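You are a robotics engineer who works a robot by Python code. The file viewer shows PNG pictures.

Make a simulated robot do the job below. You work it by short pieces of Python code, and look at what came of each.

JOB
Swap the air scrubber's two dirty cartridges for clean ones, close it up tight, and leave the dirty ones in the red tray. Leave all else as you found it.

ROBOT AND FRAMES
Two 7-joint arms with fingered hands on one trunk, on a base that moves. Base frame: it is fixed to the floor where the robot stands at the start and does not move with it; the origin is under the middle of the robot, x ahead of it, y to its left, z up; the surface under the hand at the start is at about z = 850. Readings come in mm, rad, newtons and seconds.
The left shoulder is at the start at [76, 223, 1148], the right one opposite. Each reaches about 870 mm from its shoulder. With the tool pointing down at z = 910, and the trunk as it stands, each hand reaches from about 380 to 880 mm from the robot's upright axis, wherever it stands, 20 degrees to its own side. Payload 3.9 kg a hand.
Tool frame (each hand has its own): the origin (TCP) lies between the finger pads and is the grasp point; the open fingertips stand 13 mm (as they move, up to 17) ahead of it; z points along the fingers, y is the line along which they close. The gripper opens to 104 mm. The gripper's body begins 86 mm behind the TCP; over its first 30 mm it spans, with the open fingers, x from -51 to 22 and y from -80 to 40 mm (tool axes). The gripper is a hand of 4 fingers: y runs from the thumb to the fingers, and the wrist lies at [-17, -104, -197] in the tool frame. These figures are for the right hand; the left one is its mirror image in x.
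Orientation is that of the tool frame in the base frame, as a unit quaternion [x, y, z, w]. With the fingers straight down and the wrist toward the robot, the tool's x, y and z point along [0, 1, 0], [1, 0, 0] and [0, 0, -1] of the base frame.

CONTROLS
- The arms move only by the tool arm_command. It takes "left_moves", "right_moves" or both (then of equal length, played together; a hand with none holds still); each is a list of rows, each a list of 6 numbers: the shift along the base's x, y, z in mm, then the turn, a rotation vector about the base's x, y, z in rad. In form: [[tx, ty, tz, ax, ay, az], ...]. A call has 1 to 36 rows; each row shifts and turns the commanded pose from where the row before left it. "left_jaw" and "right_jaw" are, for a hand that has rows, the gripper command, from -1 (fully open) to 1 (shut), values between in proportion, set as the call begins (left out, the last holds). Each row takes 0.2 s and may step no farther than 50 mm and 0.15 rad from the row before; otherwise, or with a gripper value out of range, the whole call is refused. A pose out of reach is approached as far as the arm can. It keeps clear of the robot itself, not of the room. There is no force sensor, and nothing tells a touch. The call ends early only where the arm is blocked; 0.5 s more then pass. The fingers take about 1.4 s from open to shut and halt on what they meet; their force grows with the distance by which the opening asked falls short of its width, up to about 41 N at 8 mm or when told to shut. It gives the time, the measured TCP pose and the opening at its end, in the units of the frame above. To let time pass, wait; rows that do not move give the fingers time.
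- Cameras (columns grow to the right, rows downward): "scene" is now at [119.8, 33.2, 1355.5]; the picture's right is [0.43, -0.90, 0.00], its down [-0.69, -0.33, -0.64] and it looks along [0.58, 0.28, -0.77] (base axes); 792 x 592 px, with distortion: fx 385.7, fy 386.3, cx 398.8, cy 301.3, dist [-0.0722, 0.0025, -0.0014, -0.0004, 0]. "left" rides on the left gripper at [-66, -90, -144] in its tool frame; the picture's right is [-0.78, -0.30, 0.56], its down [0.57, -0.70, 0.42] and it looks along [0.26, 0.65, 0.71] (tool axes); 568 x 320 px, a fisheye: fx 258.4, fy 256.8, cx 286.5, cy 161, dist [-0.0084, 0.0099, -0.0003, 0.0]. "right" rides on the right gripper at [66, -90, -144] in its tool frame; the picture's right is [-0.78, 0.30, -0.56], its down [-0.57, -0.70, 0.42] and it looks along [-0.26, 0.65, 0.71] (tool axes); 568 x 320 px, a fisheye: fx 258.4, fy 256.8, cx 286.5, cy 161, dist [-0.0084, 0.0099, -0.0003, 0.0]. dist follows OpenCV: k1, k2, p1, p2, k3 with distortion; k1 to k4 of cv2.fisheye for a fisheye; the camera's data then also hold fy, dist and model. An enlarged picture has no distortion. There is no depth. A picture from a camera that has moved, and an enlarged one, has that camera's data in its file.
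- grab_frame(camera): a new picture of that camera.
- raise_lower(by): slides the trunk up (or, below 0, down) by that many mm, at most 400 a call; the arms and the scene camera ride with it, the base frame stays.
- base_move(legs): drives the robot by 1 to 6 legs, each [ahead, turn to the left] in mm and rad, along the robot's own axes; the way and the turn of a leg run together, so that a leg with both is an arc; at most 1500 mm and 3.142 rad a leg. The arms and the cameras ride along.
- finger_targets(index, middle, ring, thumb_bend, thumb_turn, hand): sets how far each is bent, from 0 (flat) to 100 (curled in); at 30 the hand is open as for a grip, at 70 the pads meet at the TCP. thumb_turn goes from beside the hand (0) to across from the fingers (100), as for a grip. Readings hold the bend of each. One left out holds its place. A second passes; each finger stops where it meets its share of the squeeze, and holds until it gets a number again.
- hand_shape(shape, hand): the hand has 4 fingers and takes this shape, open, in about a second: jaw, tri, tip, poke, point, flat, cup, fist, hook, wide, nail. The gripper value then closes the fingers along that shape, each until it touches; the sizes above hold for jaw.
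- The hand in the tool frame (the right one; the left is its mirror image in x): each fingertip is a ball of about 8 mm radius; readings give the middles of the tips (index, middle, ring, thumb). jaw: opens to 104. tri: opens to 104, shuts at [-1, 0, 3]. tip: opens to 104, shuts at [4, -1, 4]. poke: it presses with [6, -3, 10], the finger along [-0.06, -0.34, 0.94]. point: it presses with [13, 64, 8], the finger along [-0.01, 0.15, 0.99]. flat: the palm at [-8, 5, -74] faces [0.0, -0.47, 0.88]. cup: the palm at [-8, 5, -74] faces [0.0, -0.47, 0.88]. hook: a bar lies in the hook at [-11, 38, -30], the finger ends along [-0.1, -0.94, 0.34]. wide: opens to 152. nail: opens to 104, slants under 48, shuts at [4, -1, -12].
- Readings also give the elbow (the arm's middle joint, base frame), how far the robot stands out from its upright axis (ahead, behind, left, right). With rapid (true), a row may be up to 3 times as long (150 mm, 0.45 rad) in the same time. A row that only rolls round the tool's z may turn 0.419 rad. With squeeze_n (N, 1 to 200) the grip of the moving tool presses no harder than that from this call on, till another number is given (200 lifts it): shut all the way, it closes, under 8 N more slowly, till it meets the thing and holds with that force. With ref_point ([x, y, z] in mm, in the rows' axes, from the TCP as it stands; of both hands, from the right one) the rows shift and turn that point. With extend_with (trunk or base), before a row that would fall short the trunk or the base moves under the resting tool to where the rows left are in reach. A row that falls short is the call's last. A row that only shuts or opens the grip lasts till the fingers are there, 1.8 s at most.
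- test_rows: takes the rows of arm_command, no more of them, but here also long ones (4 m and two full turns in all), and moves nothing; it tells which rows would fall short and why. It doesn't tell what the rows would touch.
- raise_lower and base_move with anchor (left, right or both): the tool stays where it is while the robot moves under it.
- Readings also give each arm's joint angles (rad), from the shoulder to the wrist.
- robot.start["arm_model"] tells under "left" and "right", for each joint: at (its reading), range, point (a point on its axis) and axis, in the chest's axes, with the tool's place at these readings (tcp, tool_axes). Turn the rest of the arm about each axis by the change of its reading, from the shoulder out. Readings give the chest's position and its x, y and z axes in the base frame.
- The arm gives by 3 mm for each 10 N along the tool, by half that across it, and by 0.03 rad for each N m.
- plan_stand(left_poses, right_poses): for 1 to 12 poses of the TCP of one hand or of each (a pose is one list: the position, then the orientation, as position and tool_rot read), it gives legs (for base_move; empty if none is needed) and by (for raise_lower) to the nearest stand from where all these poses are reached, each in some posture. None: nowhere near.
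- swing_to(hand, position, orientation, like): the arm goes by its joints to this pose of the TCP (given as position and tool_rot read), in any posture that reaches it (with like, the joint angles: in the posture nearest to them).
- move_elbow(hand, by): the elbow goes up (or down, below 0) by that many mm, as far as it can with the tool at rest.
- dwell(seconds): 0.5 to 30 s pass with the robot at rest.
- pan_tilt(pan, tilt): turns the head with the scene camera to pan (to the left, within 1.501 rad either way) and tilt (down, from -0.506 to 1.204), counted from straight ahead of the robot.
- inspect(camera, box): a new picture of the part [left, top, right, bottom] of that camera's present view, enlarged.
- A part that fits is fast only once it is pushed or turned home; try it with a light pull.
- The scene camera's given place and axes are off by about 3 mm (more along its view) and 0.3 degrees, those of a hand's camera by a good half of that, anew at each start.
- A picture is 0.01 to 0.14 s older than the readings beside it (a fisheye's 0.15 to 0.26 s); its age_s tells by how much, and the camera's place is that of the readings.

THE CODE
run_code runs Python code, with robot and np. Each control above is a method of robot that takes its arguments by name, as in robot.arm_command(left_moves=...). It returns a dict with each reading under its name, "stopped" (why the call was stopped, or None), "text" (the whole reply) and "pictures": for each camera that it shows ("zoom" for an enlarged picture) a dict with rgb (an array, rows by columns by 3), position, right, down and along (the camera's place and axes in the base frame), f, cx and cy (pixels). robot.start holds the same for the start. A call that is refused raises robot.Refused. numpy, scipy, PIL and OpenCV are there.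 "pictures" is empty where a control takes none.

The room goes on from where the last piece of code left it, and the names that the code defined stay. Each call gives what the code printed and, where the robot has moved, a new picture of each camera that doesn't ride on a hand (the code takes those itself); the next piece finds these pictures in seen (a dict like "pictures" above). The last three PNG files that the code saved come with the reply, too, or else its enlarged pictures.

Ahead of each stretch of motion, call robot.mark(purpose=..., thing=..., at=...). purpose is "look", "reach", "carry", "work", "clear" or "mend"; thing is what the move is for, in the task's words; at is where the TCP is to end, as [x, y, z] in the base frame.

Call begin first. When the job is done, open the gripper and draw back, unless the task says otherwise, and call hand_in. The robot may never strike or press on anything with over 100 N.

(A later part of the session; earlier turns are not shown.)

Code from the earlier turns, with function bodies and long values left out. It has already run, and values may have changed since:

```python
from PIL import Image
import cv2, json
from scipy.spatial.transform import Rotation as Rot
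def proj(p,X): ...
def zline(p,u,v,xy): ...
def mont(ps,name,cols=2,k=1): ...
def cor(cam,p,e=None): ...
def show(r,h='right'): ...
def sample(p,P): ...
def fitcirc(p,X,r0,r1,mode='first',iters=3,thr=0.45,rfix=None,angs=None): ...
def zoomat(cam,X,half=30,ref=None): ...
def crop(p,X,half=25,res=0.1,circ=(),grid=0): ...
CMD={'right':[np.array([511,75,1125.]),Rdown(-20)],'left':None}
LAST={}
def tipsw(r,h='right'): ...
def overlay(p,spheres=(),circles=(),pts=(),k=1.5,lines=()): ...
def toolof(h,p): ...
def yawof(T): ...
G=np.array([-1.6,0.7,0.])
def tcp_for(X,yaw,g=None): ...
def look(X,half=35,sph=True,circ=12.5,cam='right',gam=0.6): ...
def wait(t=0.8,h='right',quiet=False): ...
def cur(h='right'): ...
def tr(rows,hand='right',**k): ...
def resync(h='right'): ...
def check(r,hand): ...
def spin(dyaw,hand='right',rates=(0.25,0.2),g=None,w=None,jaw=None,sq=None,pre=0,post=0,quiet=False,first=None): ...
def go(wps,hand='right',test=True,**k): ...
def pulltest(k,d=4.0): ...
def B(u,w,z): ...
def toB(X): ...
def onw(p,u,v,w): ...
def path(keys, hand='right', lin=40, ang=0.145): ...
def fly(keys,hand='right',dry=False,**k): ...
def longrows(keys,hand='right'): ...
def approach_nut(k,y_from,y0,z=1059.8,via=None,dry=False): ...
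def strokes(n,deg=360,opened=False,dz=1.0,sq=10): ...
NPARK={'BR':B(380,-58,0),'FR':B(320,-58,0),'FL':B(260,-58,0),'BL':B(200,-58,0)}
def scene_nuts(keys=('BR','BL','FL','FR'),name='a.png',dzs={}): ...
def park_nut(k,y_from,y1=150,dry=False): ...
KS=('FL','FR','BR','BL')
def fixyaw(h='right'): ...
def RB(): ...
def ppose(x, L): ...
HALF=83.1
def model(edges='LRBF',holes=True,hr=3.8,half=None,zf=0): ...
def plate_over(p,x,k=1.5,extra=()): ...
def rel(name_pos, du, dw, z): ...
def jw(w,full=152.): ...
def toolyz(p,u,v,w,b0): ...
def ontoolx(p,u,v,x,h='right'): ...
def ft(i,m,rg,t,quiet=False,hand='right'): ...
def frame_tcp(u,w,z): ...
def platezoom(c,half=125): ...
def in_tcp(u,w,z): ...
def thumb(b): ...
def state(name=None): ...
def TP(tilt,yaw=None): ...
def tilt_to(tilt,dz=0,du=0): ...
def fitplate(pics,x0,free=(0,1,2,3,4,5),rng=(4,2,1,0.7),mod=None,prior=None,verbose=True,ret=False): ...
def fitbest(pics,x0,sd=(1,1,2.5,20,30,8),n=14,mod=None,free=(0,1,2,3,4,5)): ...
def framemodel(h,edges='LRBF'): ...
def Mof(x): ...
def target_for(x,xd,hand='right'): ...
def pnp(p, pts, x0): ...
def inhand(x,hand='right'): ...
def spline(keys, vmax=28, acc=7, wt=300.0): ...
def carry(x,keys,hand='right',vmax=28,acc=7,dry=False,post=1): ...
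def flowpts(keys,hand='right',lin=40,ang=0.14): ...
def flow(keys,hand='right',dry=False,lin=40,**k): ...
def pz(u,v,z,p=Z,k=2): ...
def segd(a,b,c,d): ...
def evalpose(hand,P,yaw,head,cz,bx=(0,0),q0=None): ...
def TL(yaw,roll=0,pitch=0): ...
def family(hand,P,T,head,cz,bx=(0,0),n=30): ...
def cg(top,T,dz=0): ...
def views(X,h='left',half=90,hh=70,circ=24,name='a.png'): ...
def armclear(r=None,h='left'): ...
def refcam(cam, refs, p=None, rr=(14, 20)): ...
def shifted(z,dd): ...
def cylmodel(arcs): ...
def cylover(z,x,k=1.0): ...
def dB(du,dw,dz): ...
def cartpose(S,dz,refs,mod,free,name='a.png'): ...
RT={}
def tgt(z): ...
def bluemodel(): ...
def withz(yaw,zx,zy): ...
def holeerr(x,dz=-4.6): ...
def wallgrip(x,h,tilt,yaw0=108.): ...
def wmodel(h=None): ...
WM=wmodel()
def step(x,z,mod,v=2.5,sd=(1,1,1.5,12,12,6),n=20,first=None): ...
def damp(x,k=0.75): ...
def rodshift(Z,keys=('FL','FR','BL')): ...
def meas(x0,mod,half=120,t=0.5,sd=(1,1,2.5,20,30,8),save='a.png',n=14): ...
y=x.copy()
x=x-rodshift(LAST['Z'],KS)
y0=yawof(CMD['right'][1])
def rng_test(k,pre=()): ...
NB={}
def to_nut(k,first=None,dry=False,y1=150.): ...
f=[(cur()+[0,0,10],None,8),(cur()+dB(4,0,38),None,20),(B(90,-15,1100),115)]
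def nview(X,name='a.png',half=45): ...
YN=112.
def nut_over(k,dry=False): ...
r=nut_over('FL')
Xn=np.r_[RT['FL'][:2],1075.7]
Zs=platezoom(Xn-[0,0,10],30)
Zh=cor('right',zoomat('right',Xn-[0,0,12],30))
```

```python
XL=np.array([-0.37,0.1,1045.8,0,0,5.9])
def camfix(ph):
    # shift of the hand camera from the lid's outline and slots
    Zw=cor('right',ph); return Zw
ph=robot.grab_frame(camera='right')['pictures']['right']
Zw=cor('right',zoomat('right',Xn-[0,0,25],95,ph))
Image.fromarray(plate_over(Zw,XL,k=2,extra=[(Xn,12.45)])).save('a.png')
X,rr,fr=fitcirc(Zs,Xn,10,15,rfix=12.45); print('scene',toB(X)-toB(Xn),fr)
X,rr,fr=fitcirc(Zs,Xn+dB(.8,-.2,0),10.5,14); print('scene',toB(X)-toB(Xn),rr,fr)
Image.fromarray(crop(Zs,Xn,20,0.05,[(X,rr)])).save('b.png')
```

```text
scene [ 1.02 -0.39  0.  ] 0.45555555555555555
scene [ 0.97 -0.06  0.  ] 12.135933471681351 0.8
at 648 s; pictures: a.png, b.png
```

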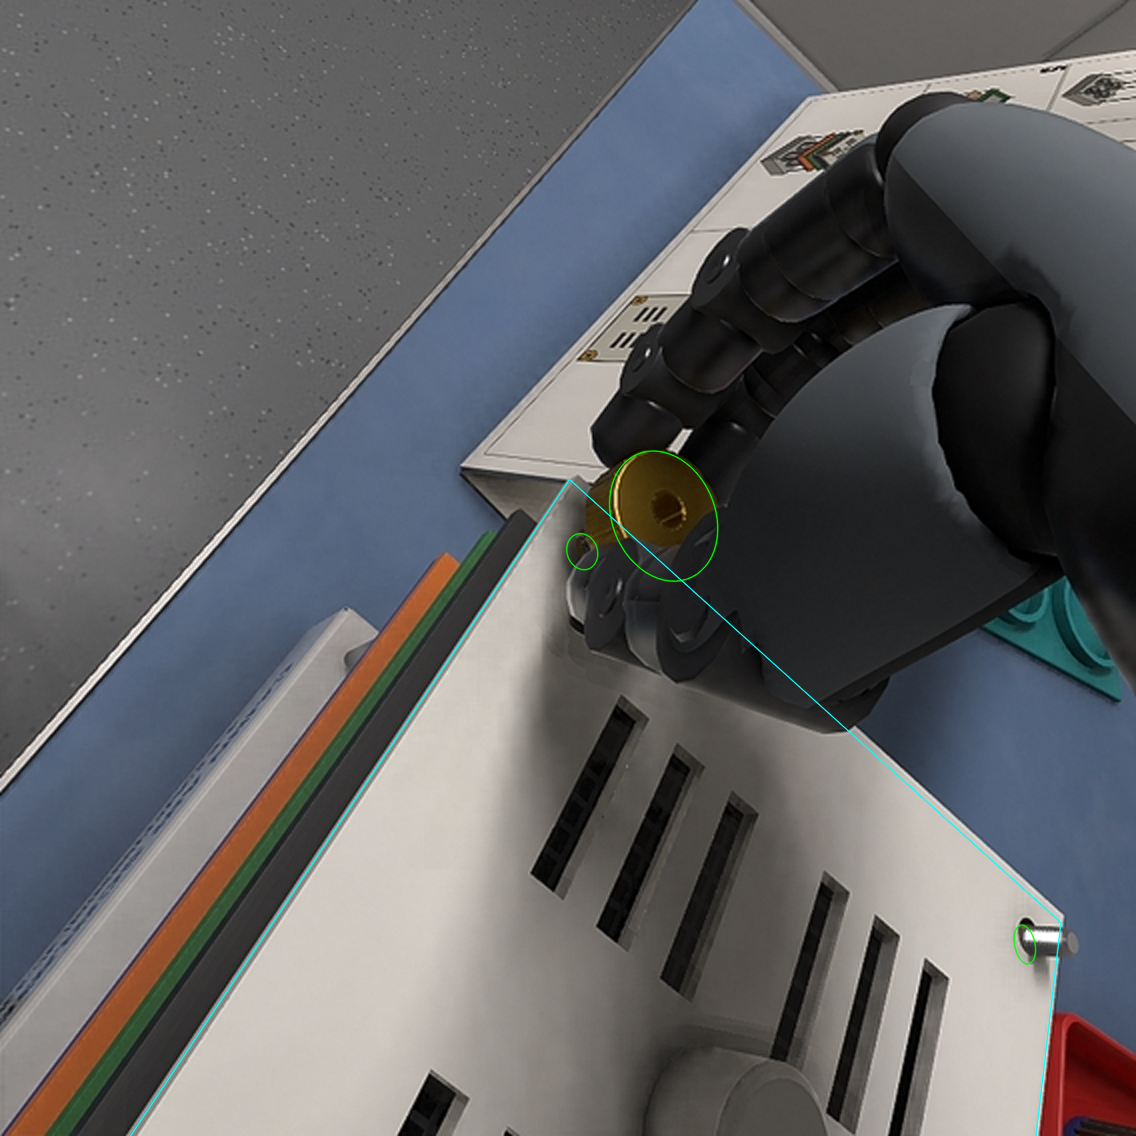

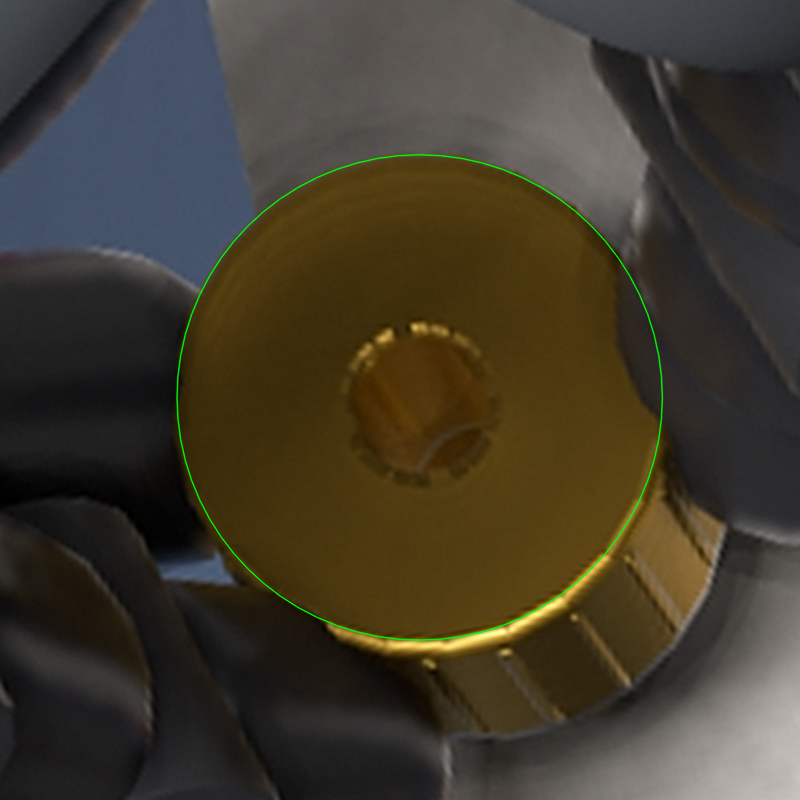

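```python
def nutz(k,z0,ims=None,lab=''):
    X0=np.r_[RT[k][:2],z0]; Zs=platezoom(X0,30); X,rr,fr=fitcirc(Zs,X0,10.5,14); uv=proj(Zs,X)[0]; zz,e=zline(Zs,uv[0],uv[1],X0)
    print(lab,k,'top z %.2f lat %.2f r %.2f inl %.2f'%(zz,e,rr,fr))
    if ims is not None: ims.append(crop(Zs,X0,20,0.07,[(X,rr)]))
    return zz
P=cur(); robot.mark(purpose='work',thing='nut onto the front-left rod',at=[float(v) for v in P+dB(-1,0.5,-11)])
r=go([(P+dB(-1,0.5,-2),None,3),(P+dB(-1,0.5,-11),None,2.5)],post=1)
wait(0.5,quiet=True); state(); ims=[]; nutz('FL',1065,ims)
Zh=cor('right',zoomat('right',np.r_[RT['FL'][:2],1053],30)); Xn=np.r_[RT['FL'][:2],1065]
mont(ims+[overlay(Zh,k=1,circles=[(Xn,12.45)])],'a.png',2)
```

```text
t 648.9 stop None pos [338.1, 186.0, 1063.1] yaw 112.26 zax [2.8 6.7] w 14.1 tips [[7.6, 13.6, 4.2], [-10.6, 14.4, 3.9], [-29.9, -4.6, -65.2], [0.2, -17.7, 3.5]] q [0.74, 0.866, -1.182, 2.239, 1.052, -0.93, -0.119] elb [409.1, -255.8, 1276.0] chest [-0.1, -0.4, 1409.0]
[66.0, 65.0, 100.0, 63.0, 100.0] [[ -85.23  -83.95 1058.93]
 [ -89.17  -66.16 1059.33]
 [ -73.38  -44.15 1128.43]
 [ -55.68  -71.25 1059.51]] tcp [ -73.13  -74.13 1063.1 ] cmd [ -72.28  -72.78 1063.  ]
cam tcp [ -74.4   -73.7  1062.99] cam in cmd frame [  67.63  -89.44 -143.8 ]
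 FL top z 1064.75 lat 0.10 r 12.09 inl 0.74
at 649 s; pictures: scene, a.png
```

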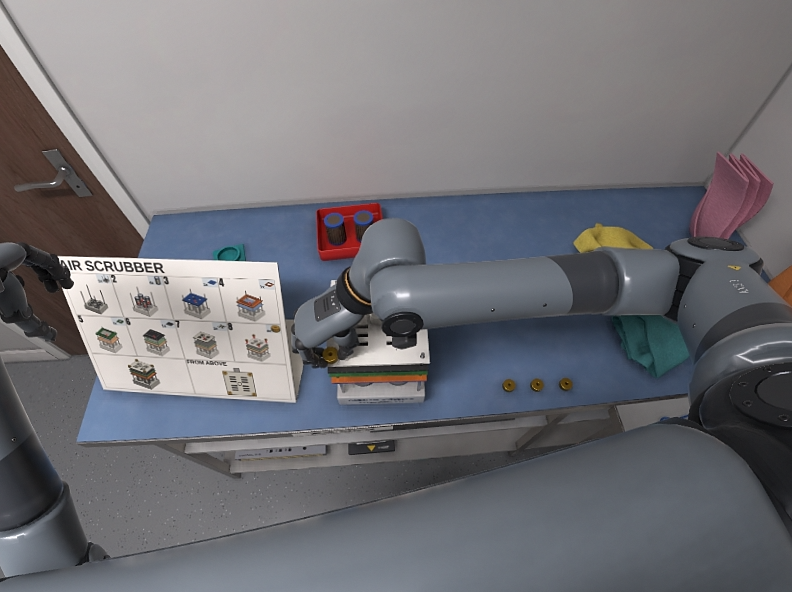

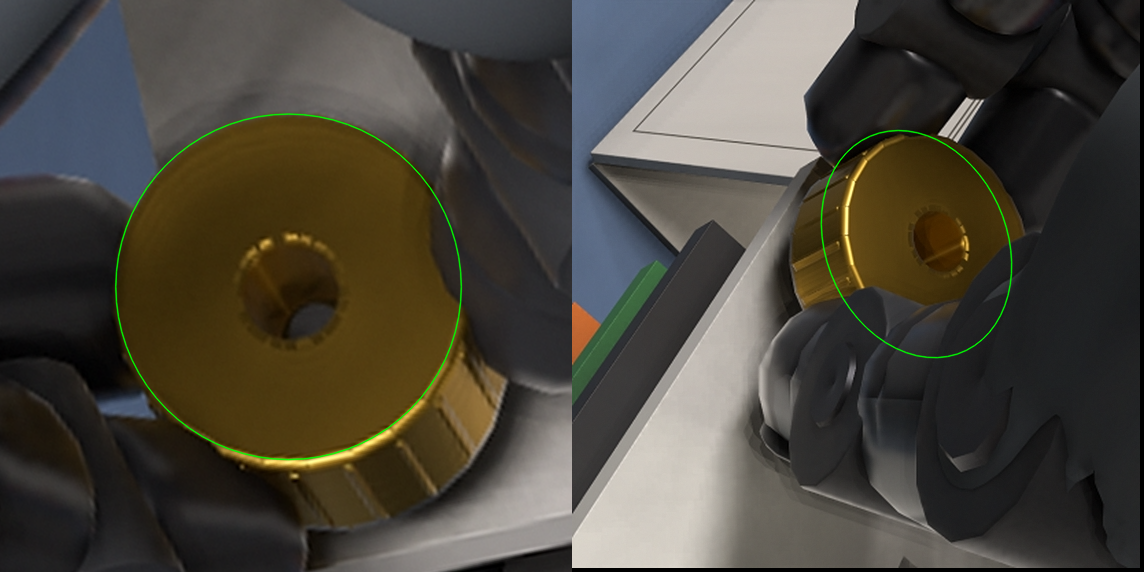

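```python
YAW=[YN]
def sp(d,rates=(0.35,0.3,0.25,0.2),**k):
    r=spin(d,rates=rates,quiet=True,**k); YAW[0]+=d; return r
def yaw_err(r):
    return (yawof(Rot.from_quat(r['right_tool_rot']).as_matrix())-yawof(CMD['right'][1])+180)%360-180
def recentre(k,z):
    P,T=CMD['right']; c=P+T@G; return np.r_[RT[k][:2],z]-c
def stroke(k,hi,lo,z,sq=12):
    go([],w=30,quiet=True)
    sp(hi-YAW[0],first=recentre(k,z))
    r=go([],jaw=1,sq=sq,post=1,quiet=True); w0=r['right_gripper_width']; e0=yaw_err(r)
    r=sp(lo-hi,post=1); print('stroke w %.1f -> %.1f'%(w0,r['right_gripper_width']),'yaw err %.2f -> %.2f'%(e0,yaw_err(r)),'z',r['right_position'][2],'cmd',z,r['right_fingertips'],r['time_s'])
    return r
robot.mark(purpose='work',thing='front-left nut, screwing on',at=[float(v) for v in tcp_for(np.r_[RT['FL'][:2],1059.8],YN)])
g0=CMD['right'][1].T@(np.r_[RT['FL'][:2],cur()[2]]-cur()); print(g0)
r=sp(-132,g=(g0+G)/2,first=(0,0,-1.2),post=1); show(r); print(yaw_err(r))
wait(0.5,quiet=True); ims=[]; nutz('FL',1064,ims)
Zh=cor('right',zoomat('right',np.r_[RT['FL'][:2],1053],30)); Xn=np.r_[RT['FL'][:2],1064]
mont(ims+[overlay(Zh,k=1,circles=[(Xn,12.45)])],'a.png',2)
rows=[[0,0,0,0,0,np.radians(10)]]*36; print(tr(rows)[1][:200])
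```

```text
[-0.94 -0.2   0.  ]
t 653.0 stop None pos [341.7, 186.9, 1062.2] yaw -20.11 zax [  6.4 -12.6] w 14.6 tips [[7.6, 13.6, 4.2], [-10.1, 12.9, 2.7], [-29.9, -4.6, -65.2], [0.7, -18.4, 2.6]] q [1.19, 0.386, -1.627, 2.079, 0.829, -2.014, 2.721] elb [428.5, -78.1, 1314.8] chest [1.6, -2.1, 1408.7]
-0.10694622425529587
 FL top z 1057.03 lat 2.38 r 7.54 inl 0.75
every row is in reach
right fingertips at the last pose, as now bent (base frame): [[357.0, 191.0, 1057.0], [351.0, 173.0, 1059.0], [327.0, 162.0, 1127.0], [325.0, 195.0, 1059.0]]
at 654 s; pictures: scene, a.png
```

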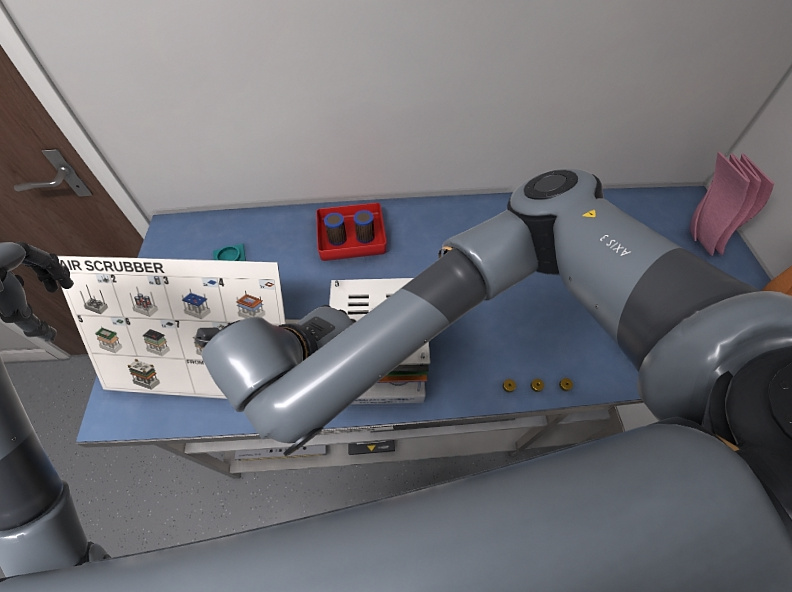

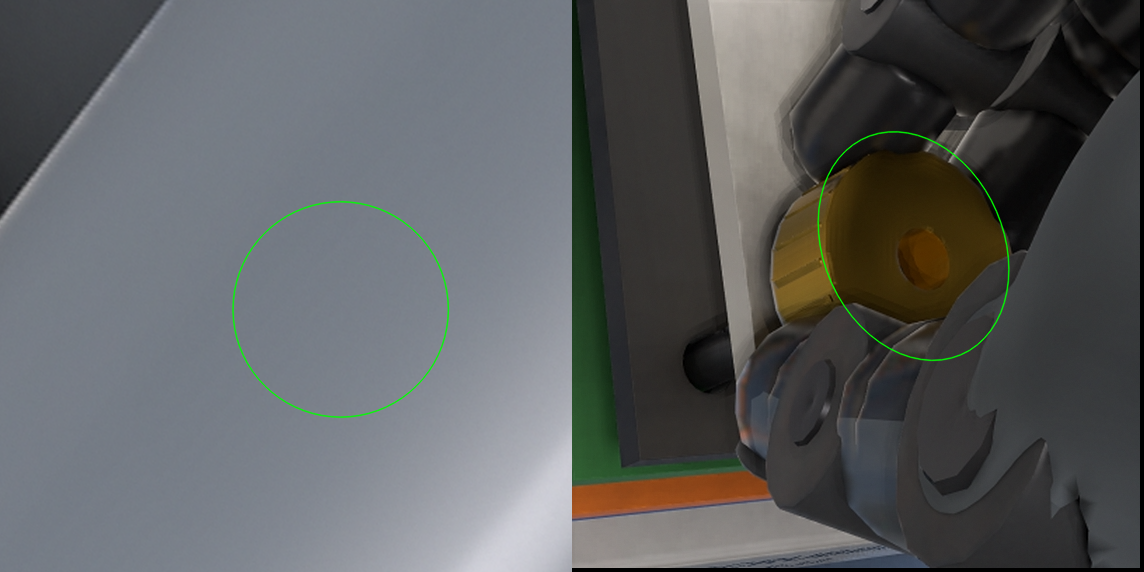

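```python
def nuth(k,z0,ims=None):
    # height of the nut's top from the hand camera, tied to the lid's edges
    ph=robot.grab_frame(camera='right')['pictures']['right']; X0=np.r_[RT[k][:2],z0]
    Zw=cor('right',zoomat('right',X0-[0,0,14],60,ph)); a,b=dict(FL=(-1,-1),FR=(1,-1),BR=(1,1),BL=(-1,1))[k]
    t=np.linspace(20,81,50); h=HALF
    L=np.vstack([np.stack([a*t,b*h+0*t,0*t],1),np.stack([a*h+0*t,b*t,0*t],1)]); N=np.vstack([np.tile([0,b,0],(50,1)),np.tile([a,0,0],(50,1))])
    xl_,n=fitplate(Zw,XL,free=(0,1),rng=(3.5,2,1,0.6),mod=(L,N),verbose=False,ret=True); d=dB(*(XL-xl_)[:2],0)
    Zh=shifted(cor('right',zoomat('right',X0-[0,0,6],26,ph)),d)
    X,rr,fr=fitcirc(Zh,X0,2.2,5.2,mode='max'); uv=proj(Zh,X)[0]; zz,e=zline(Zh,uv[0],uv[1],X0)
    print(k,'hand cam: lid shift',(XL-xl_)[:2].round(2),n,'top z %.2f lat %.2f r %.2f inl %.2f'%(zz,e,rr,fr))
    if ims is not None: ims.append(overlay(Zh,k=1,circles=[(X,rr),(X,12.45)],lines=[ppose(XL,[[a*20,b*h,0],[a*h,b*h,0],[a*h,b*20,0]])]))
    return zz
ims=[]; nuth('FL',1064,ims)
fixyaw(); YAW[0]=yawof(CMD['right'][1])
r=stroke('FL',320,-12,1061.6); wait(0.5,quiet=True); nuth('FL',1063,ims); mont(ims,'a.png',2)
```

```text
FL hand cam: lid shift [-0.3  -0.15] 53 top z 1063.61 lat 1.90 r 3.35 inl 0.76
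stroke w 17.4 -> 17.1 yaw err 0.06 -> 0.40 z 1060.8 cmd 1061.6 [[8.4, 14.4, 2.3], [-11.2, 15.1, 3.8], [-29.8, -3.7, -64.7], [-0.7, -17.4, 2.7]] 664.7
FL hand cam: lid shift [ 0.29 -0.14] 62 top z 1062.85 lat 0.62 r 3.35 inl 0.78
at 665 s; pictures: scene, a.png
```

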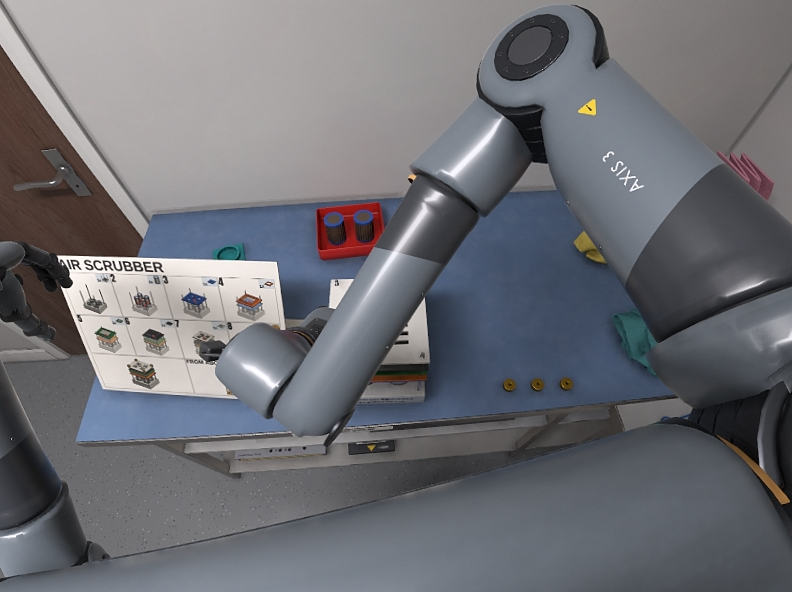

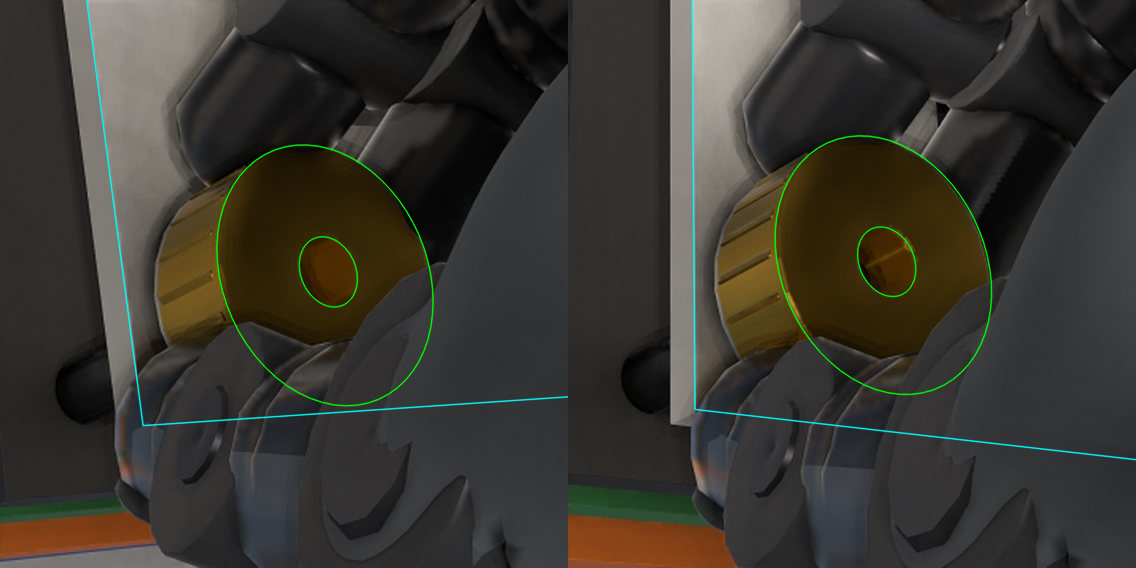

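```python
ims=[]
for z in (1060.8,1060.0):
    r=stroke('FL',320,-12,z); wait(0.5,quiet=True); nuth('FL',z+1.3,ims); print(LAST['r']['right_joint angles'],LAST['r']['right_elbow'])
mont(ims,'a.png',2)
```

```text
stroke w 19.1 -> 17.1 yaw err -0.10 -> 0.07 z 1060.7 cmd 1060.8 [[7.7, 16.5, 2.8], [-11.1, 15.0, 3.7], [-29.9, -5.1, -65.4], [0.0, -16.5, 3.3]] 676.1
FL hand cam: lid shift [ 0.1  -0.46] 67 top z 1061.71 lat 1.09 r 3.23 inl 0.61
[1.67, 0.36, -1.93, 2.154, 1.082, -1.595, 2.862] [428.7, -27.4, 1447.7]
stroke w 18.5 -> 17.8 yaw err 0.06 -> -0.02 z 1060.2 cmd 1060.0 [[8.4, 17.1, 4.7], [-10.6, 16.5, 4.0], [-29.9, -5.7, -64.0], [-1.0, -16.1, 2.4]] 687.7
FL hand cam: lid shift [-0.56  0.23] 64 top z 1061.13 lat 0.34 r 3.47 inl 0.80
[1.731, 0.346, -1.953, 2.159, 1.126, -1.548, 2.882] [424.9, -16.9, 1460.5]
at 688 s; pictures: scene, a.png
```

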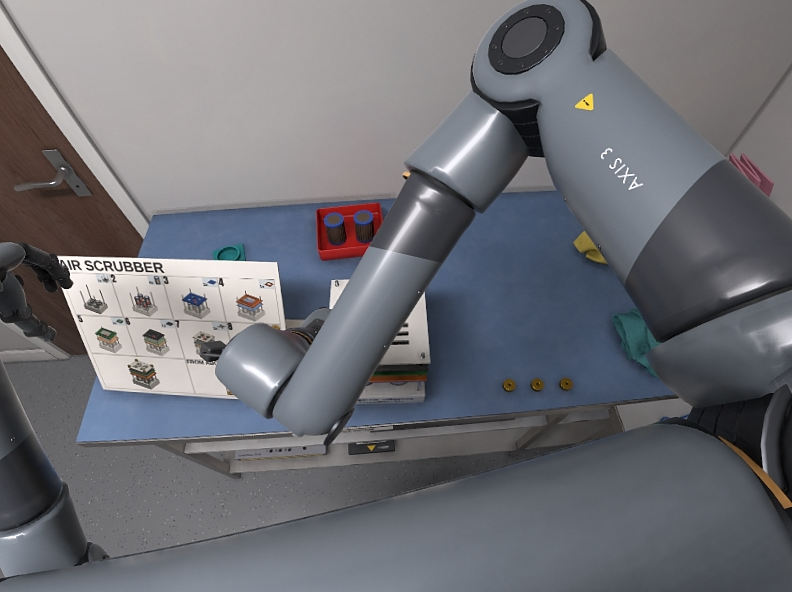

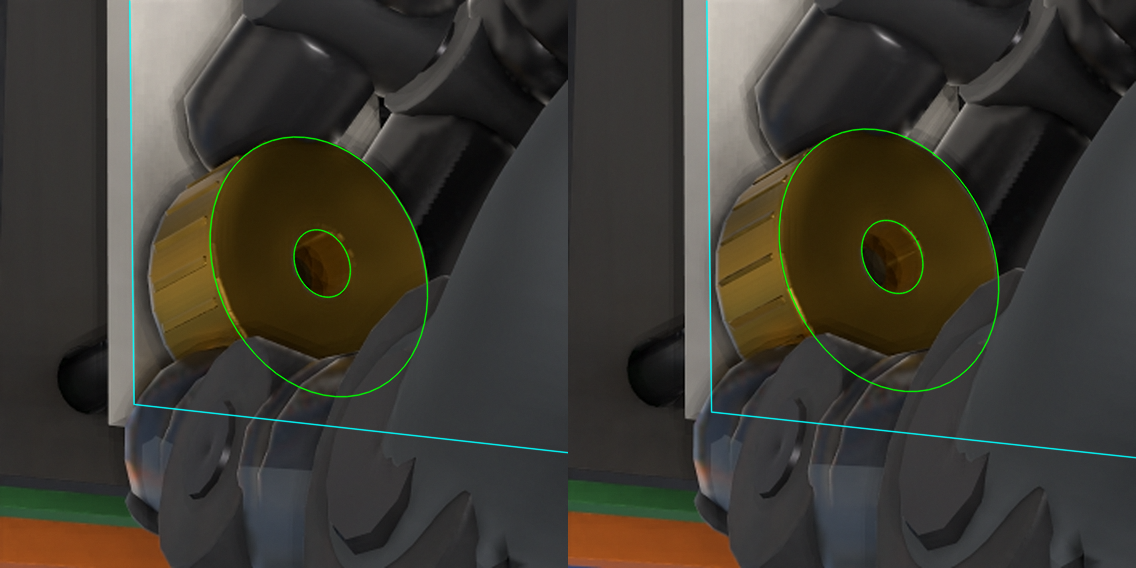

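```python
def knurl(k,z0):
    X0=np.r_[RT[k][:2],z0]; Zs=platezoom(X0,30); return crop(Zs,X0,20,0.07)
r=stroke('FL',320,112,1059.7,sq=20); wait(0.5,quiet=True); ims=[]; nutz('FL',1060.5,ims); nuth('FL',1060.5,ims); print(yaw_err(LAST['r']),LAST['r']['right_fingertips'])
mont(ims,'a.png',2)
```

```text
stroke w 20.1 -> 16.5 yaw err 0.16 -> -0.10 z 1059.2 cmd 1059.7 [[8.0, 15.4, 3.8], [-10.6, 16.2, 3.4], [-30.7, -5.3, -64.0], [-1.5, -17.2, 2.2]] 697.7
 FL top z 1061.24 lat 0.10 r 12.09 inl 0.71
FL hand cam: lid shift [ 0.22 -0.06] 61 top z 1062.47 lat 1.17 r 3.66 inl 0.66
-0.09838700615807738 [[7.7, 16.6, 3.0], [-10.6, 16.2, 3.4], [-30.7, -5.3, -64.0], [-1.5, -17.2, 2.2]]
at 698 s; pictures: scene, a.png
```

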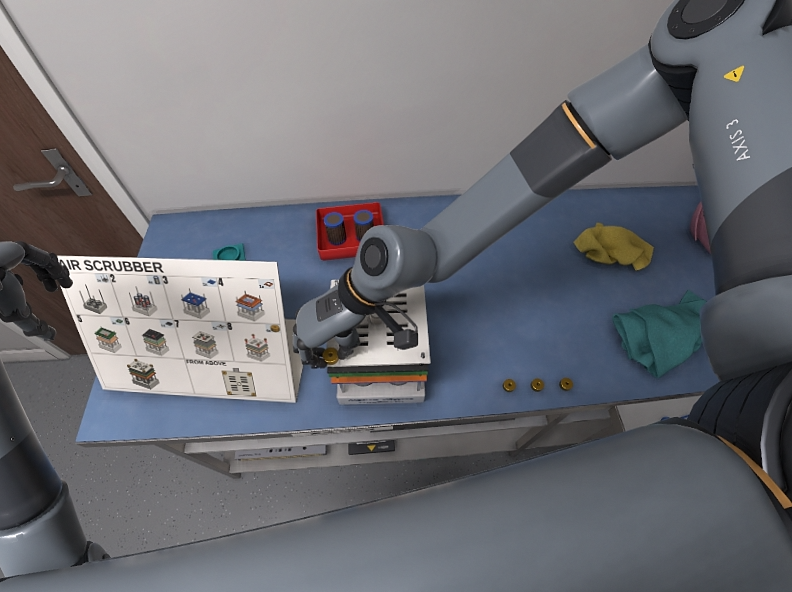

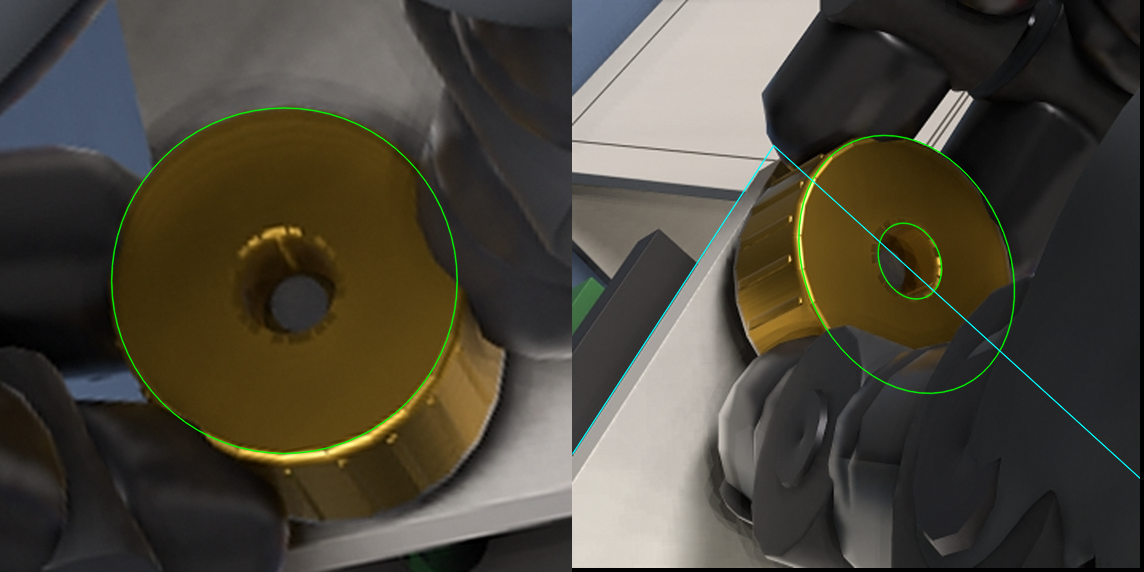

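```python
def unwrap(k,z0=1060.5):
    # the nut's bore and knurls, unrolled by angle, from the scene camera
    X0=np.r_[RT[k][:2],z0]; Zs=platezoom(X0,30); an=np.radians(np.arange(0,360,0.5)); out=[]
    for r_,dz in ((3.3,np.linspace(0,-3,40)),(12.45,np.linspace(0,-11,80))):
        P=np.stack([X0[0]+r_*np.cos(an)[None]+0*dz[:,None],X0[1]+r_*np.sin(an)[None]+0*dz[:,None],z0+dz[:,None]+0*an[None]],-1); out.append(sample(Zs,P))
    im=np.vstack(out); im=(255*(np.clip(im,0,255)/255)**0.6).astype(np.uint8); im=cv2.resize(im,None,fx=2,fy=1.5)
    for a in range(0,360,45): cv2.line(im,(a*4,0),(a*4,6),(0,255,0),1)
    return im
U=[unwrap('FL')]; ims=[knurl('FL',1060.5)]
r=sp(-45,post=1); print(yaw_err(r),r['right_fingertips'],r['right_gripper_width']); wait(0.5,quiet=True)
U.append(unwrap('FL')); nutz('FL',1060.5,ims); mont(U,'b.png',1); mont(ims,'a.png',2)
```

```text
-0.06781958021304035 [[7.5, 15.2, 3.4], [-11.0, 14.9, 3.1], [-30.8, -4.4, -64.4], [-0.1, -16.3, 2.3]] 17.1
 FL top z 1060.51 lat 0.09 r 11.82 inl 0.45
at 700 s; pictures: scene, b.png, a.png
```

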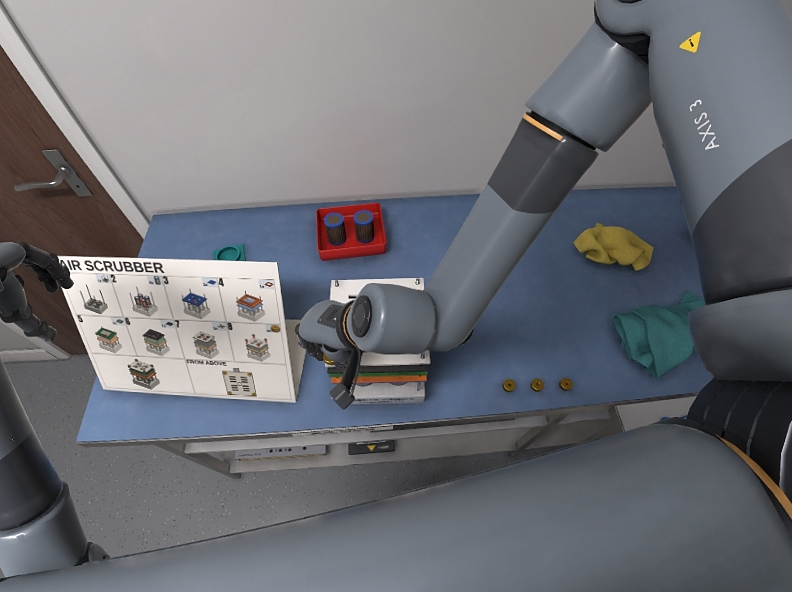

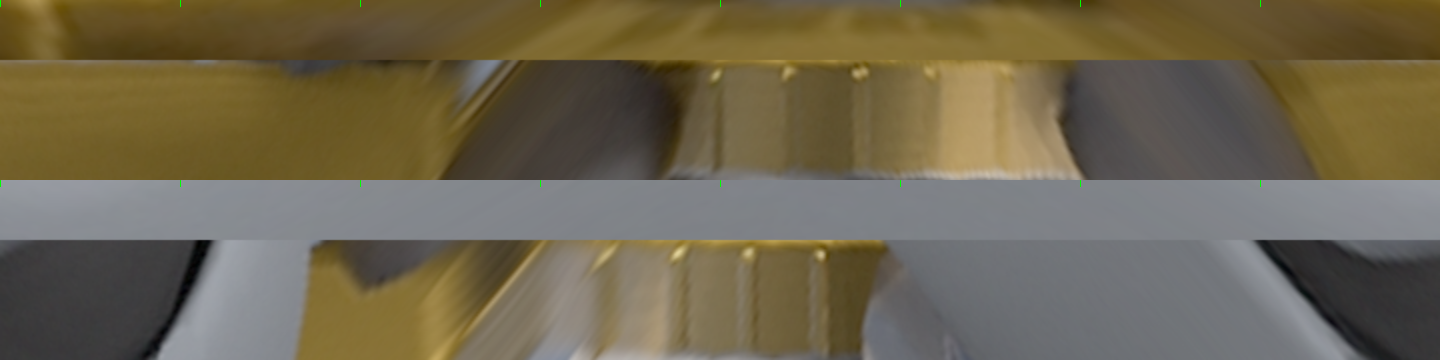

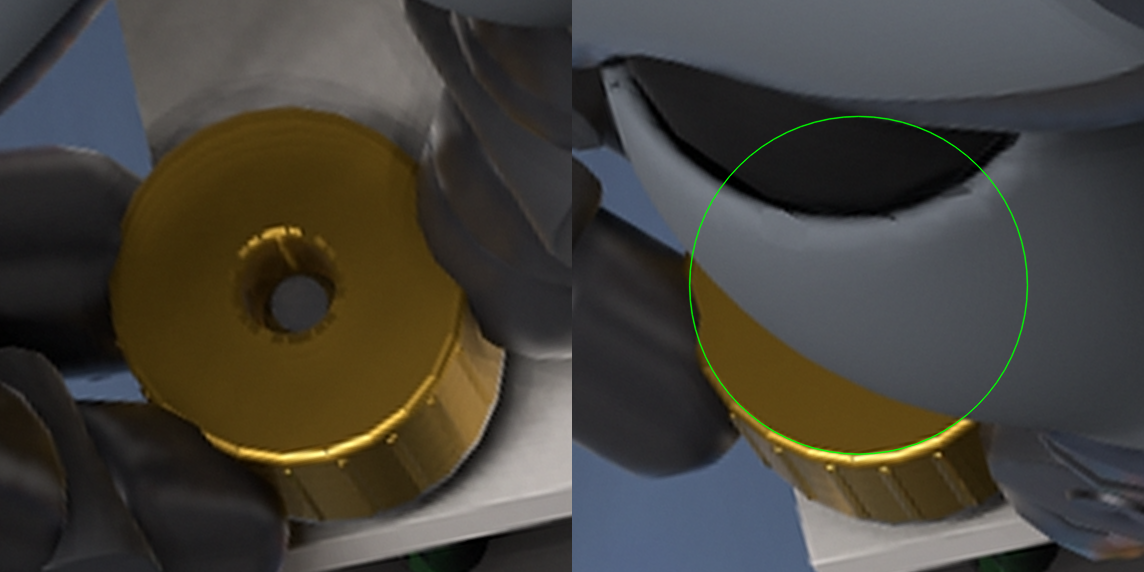

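```python
def handband(k,z0=1060.5):
    ph=robot.grab_frame(camera='right')['pictures']['right']; X0=np.r_[RT[k][:2],z0]; Zh=cor('right',zoomat('right',X0-[0,0,4],22,ph))
    X,rr,fr=fitcirc(Zh,X0,2.2,5.5,mode='max',rfix=3.4); X,rr,fr=fitcirc(Zh,X,2.6,4.2,mode='max',rfix=3.4)
    y=yawof(toolof('right',ph)[1]); an=np.radians(y+180+36+np.arange(-70,70,0.25)); dz=np.linspace(0,-11,80)
    P=np.stack([X[0]+12.45*np.cos(an)[None]+0*dz[:,None],X[1]+12.45*np.sin(an)[None]+0*dz[:,None],z0+dz[:,None]+0*an[None]],-1)
    im=sample(Zh,P); g=im.sum(2)[12:60].mean(0); g=g-cv2.GaussianBlur(g[None],(0,0),8)[0]; e=np.abs(g)[60:330]; a=np.arange(-70,70,0.25)[60:330]
    c=(e*np.exp(2j*np.pi*a/18)).sum(); print('knurl phase %.1f (q %.2f)'%(np.angle(c)/2/np.pi*18,abs(c)/e.sum()),end='; ')
    im=(255*(np.clip(im,0,255)/255)**0.6).astype(np.uint8); return cv2.resize(im,None,fx=2,fy=1.5)
U=[handband('FL')]
r=sp(-79,post=1); wait(0.5,quiet=True); r=LAST['r']; U.append(handband('FL')); print(yaw_err(r),r['right_fingertips'],r['right_gripper_width']); ims=[]; nuth('FL',1060.5,ims)
mont(U,'b.png',1); mont(ims,'a.png',1)
```

```text
knurl phase 4.5 (q 0.24); knurl phase 3.1 (q 0.10); 0.3946213219062429 [[8.0, 15.9, 2.4], [-10.8, 15.3, 4.4], [-30.8, -4.4, -64.4], [-0.1, -16.3, 2.3]] 17.1
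FL hand cam: lid shift [-0.27 -0.26] 61 top z 1060.56 lat 0.25 r 3.35 inl 0.72
at 702 s; pictures: scene, b.png, a.png
```

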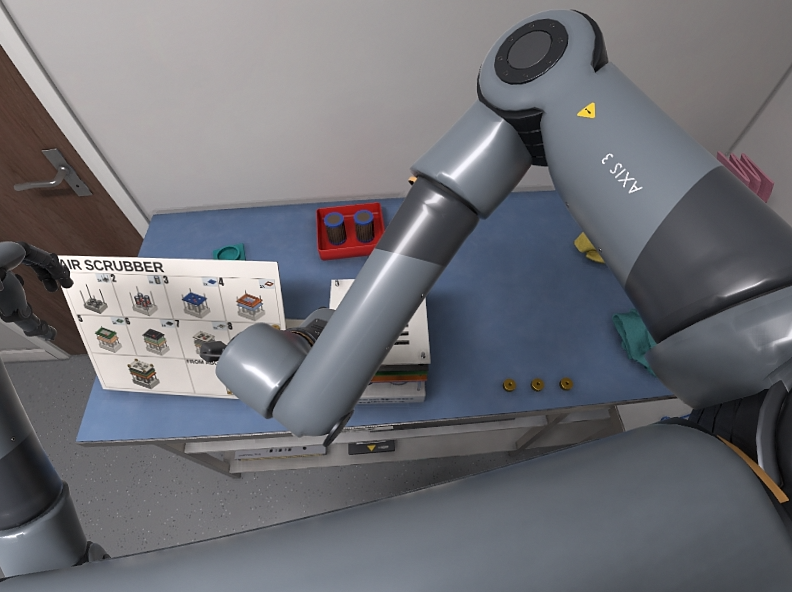

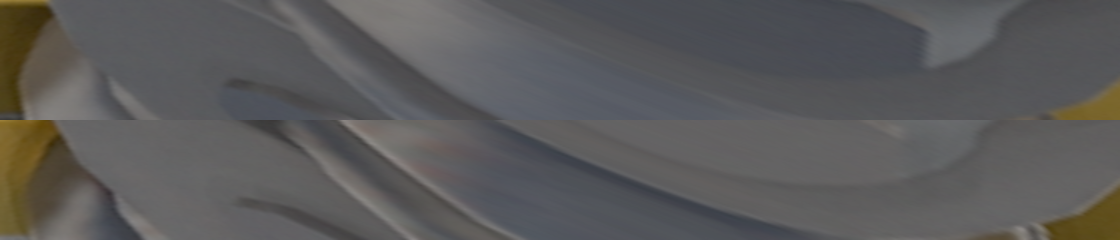

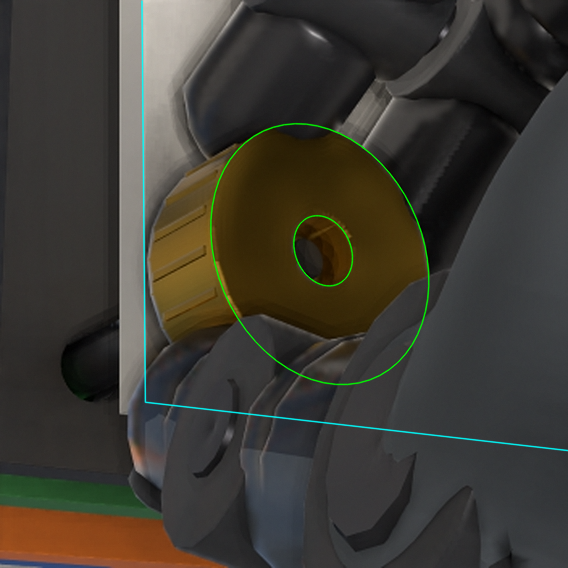

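```python
def handband(k,z0=1060.5):
    ph=robot.grab_frame(camera='right')['pictures']['right']; X0=np.r_[RT[k][:2],z0]; Zh=cor('right',zoomat('right',X0-[0,0,4],22,ph))
    X,rr,fr=fitcirc(Zh,X0,2.2,5.5,mode='max',rfix=3.4); X,rr,fr=fitcirc(Zh,X,2.6,4.2,mode='max',rfix=3.4)
    y=yawof(toolof('right',ph)[1]); aa=np.arange(-45,45,0.25); an=np.radians(y+125+aa); dz=np.linspace(0,-11,80)
    P=np.stack([X[0]+12.45*np.cos(an)[None]+0*dz[:,None],X[1]+12.45*np.sin(an)[None]+0*dz[:,None],z0+dz[:,None]+0*an[None]],-1)
    im=sample(Zh,P); g=im.sum(2)[12:50].mean(0); g=g-cv2.GaussianBlur(g[None],(0,0),6)[0]; e=np.abs(g)[36:324]; a=aa[36:324]
    c=(e*np.exp(2j*np.pi*a/18)).sum(); print('knurl phase %.1f (q %.2f)'%(np.angle(c)/2/np.pi*18,abs(c)/e.sum()),end='; ')
    im=(255*(np.clip(im,0,255)/255)**0.6).astype(np.uint8)
    return np.hstack([cv2.resize(im,None,fx=2,fy=2),cv2.resize(np.asarray(Zh['rgb']).astype(np.uint8)[120:-120,100:-100],(180,160))])
U=[handband('FL')]; print()
go([],w=30,quiet=True); fixyaw(); sp(230-YAW[0],first=recentre('FL',1059.6))
r=go([],jaw=1,sq=20,post=2,quiet=True); U.append(handband('FL')); print(yaw_err(r),r['right_fingertips'])
for d in (-59,-59):
    r=sp(d,post=1); r=wait(0.5,quiet=True); U.append(handband('FL')); print(YAW[0],yaw_err(r),r['right_fingertips'])
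mont(U,'b.png',1); ims=[]; nutz('FL',1060.5,ims); mont(ims,'a.png',1)
```

```text
knurl phase -3.3 (q 0.57); 
knurl phase 7.8 (q 0.23); -0.1807088886935162 [[7.7, 14.9, 4.2], [-10.5, 13.8, 4.2], [-29.9, -6.8, -58.7], [0.4, -17.8, 1.6]]
knurl phase -0.8 (q 0.27); 171.0 0.18517722595251485 [[7.7, 14.9, 4.2], [-10.5, 13.8, 4.2], [-29.9, -5.1, -64.8], [-0.4, -17.6, 1.6]]
knurl phase 4.0 (q 0.51); 112.0 0.06904460906940812 [[7.7, 14.9, 4.2], [-10.5, 13.8, 4.2], [-29.9, -5.1, -64.8], [-0.6, -16.6, 2.3]]
 FL top z 1060.51 lat 0.14 r 12.08 inl 0.66
at 712 s; pictures: scene, b.png, a.png
```

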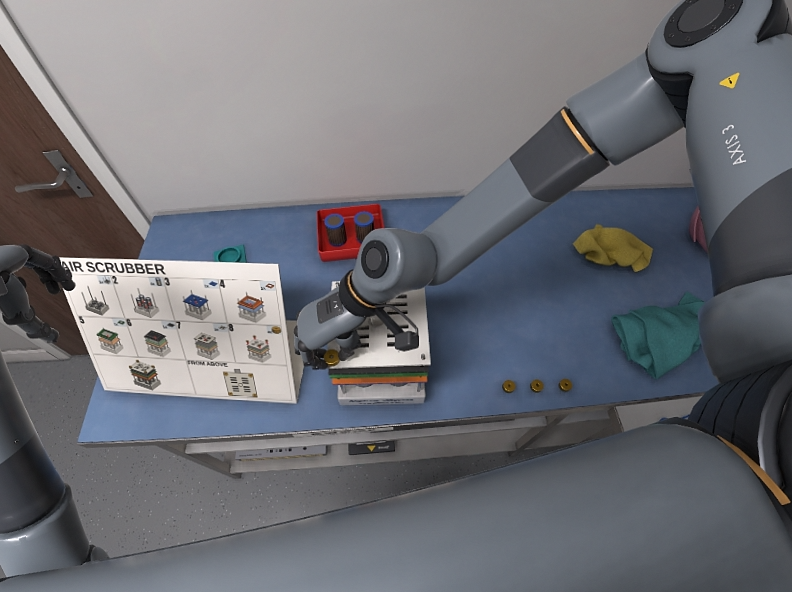

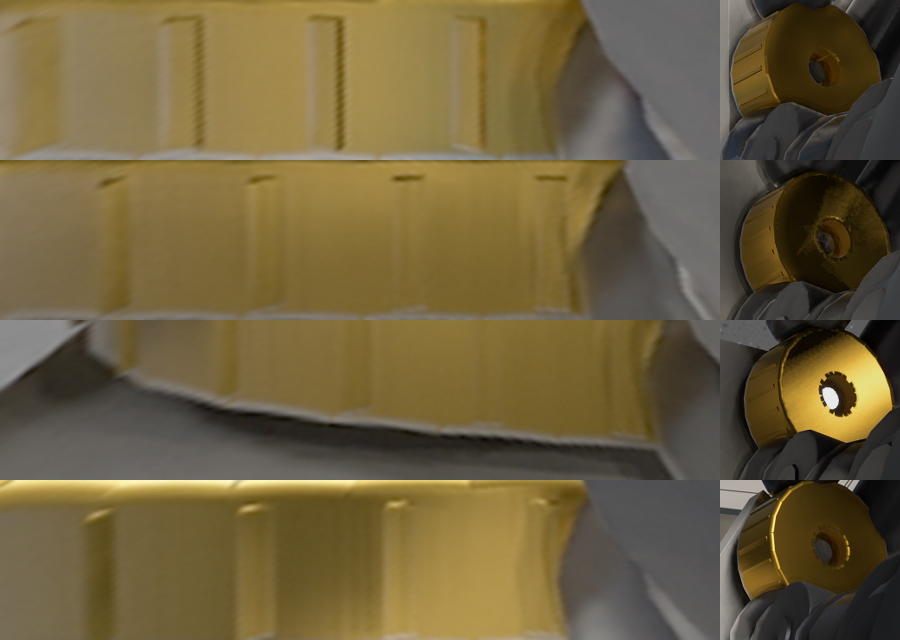

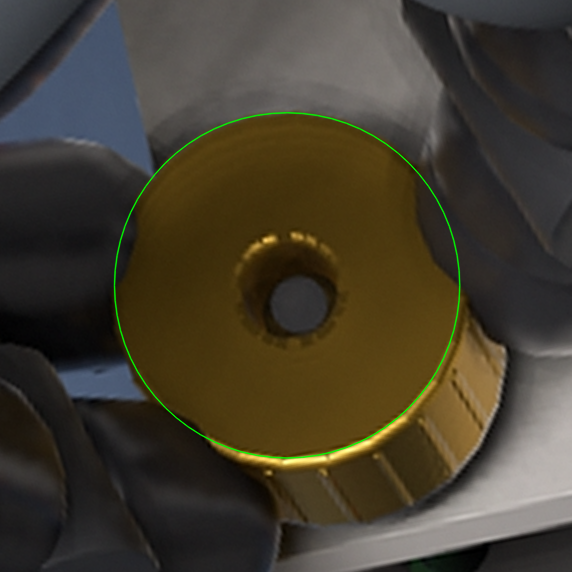

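```python
U=[handband('FL')]
r=sp(-117,post=1); r=wait(0.5,quiet=True); U.append(handband('FL')); print(YAW[0],yaw_err(r),r['right_fingertips'],r['right_position'])
ims=[]; nuth('FL',1060.3,ims); mont(U,'b.png',1); mont(ims,'a.png',1)
```

```text
knurl phase 4.0 (q 0.51); knurl phase 8.5 (q 0.46); -5.0 0.32268786985375186 [[7.7, 14.9, 4.2], [-11.2, 13.5, 3.0], [-29.9, -5.1, -64.8], [-0.6, -16.6, 2.3]] [339.7, 187.1, 1058.4]
FL hand cam: lid shift [ 0.25 -1.1 ] 51 top z 1058.89 lat 1.73 r 3.34 inl 0.52
at 714 s; pictures: scene, b.png, a.png
```

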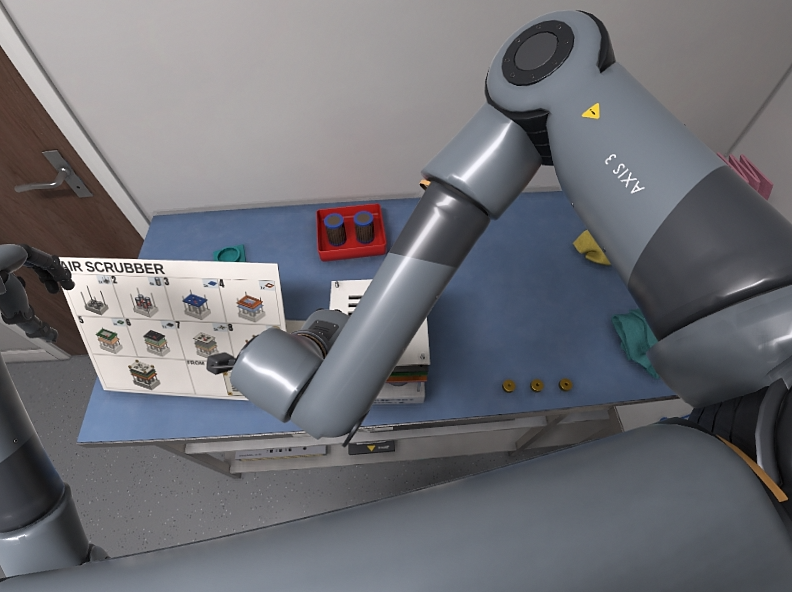

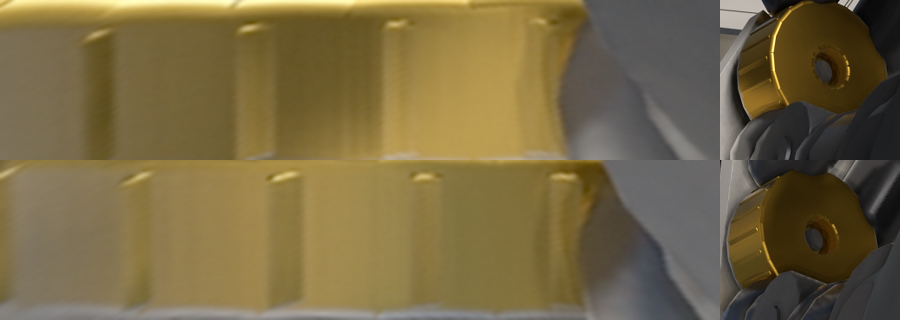

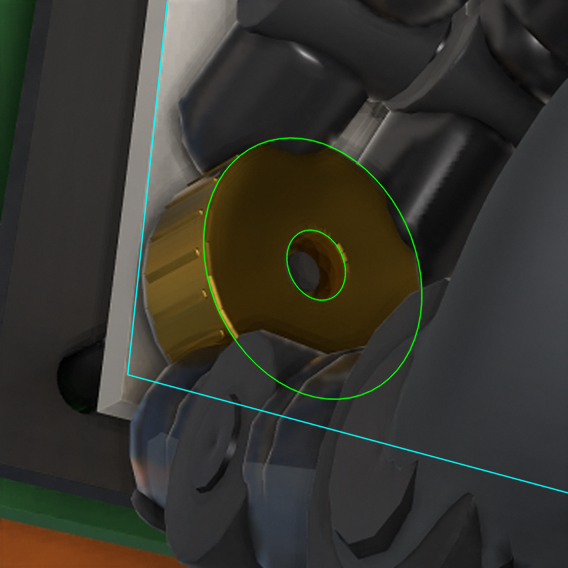

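```python
def sceneband(k,z0=1060.3):
    X0=np.r_[RT[k][:2],z0]; Zs=platezoom(X0,30); d=Zs['position']-X0; a0=np.round(np.degrees(np.arctan2(d[1],d[0]))%360/18)*18
    aa=np.arange(-63,63,0.25); an=np.radians(a0+aa); dz=np.linspace(1,-11,80)
    P=np.stack([X0[0]+12.45*np.cos(an)[None]+0*dz[:,None],X0[1]+12.45*np.sin(an)[None]+0*dz[:,None],z0+dz[:,None]+0*an[None]],-1)
    im=(255*(np.clip(sample(Zs,P),0,255)/255)**0.6).astype(np.uint8); im=cv2.resize(im,None,fx=2,fy=2)
    for a in range(-54,60,18): cv2.line(im,(int((a+63)*8),0),(int((a+63)*8),10),(0,255,0),1)
    return np.hstack([im,cv2.resize(crop(Zs,X0,16,0.1),(160,160))])
go([],w=30,quiet=True); fixyaw(); sp(139-YAW[0],first=recentre('FL',1059.4))
r=go([],jaw=1,sq=28,post=2,quiet=True); U=[sceneband('FL')]; nutz('FL',1060.3); print(yaw_err(r),r['right_fingertips'])
r=sp(-45,post=1); r=wait(0.5,quiet=True); U.append(sceneband('FL')); nutz('FL',1060.3); print(YAW[0],yaw_err(r),r['right_fingertips'])
mont(U,'b.png',1)
```

```text
FL top z 1060.25 lat 0.06 r 12.08 inl 0.59
-0.09349321462539706 [[8.2, 15.1, 2.9], [-10.9, 15.0, 4.6], [-29.3, -7.3, -58.4], [-0.8, -16.9, 2.3]]
 FL top z 1060.19 lat 0.14 r 12.03 inl 0.60
94.0 -0.13794756042921108 [[9.3, 12.8, 3.6], [-10.9, 16.0, 3.4], [-29.6, -5.8, -64.5], [-2.0, -17.5, 2.3]]
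at 721 s; pictures: scene, b.png
```

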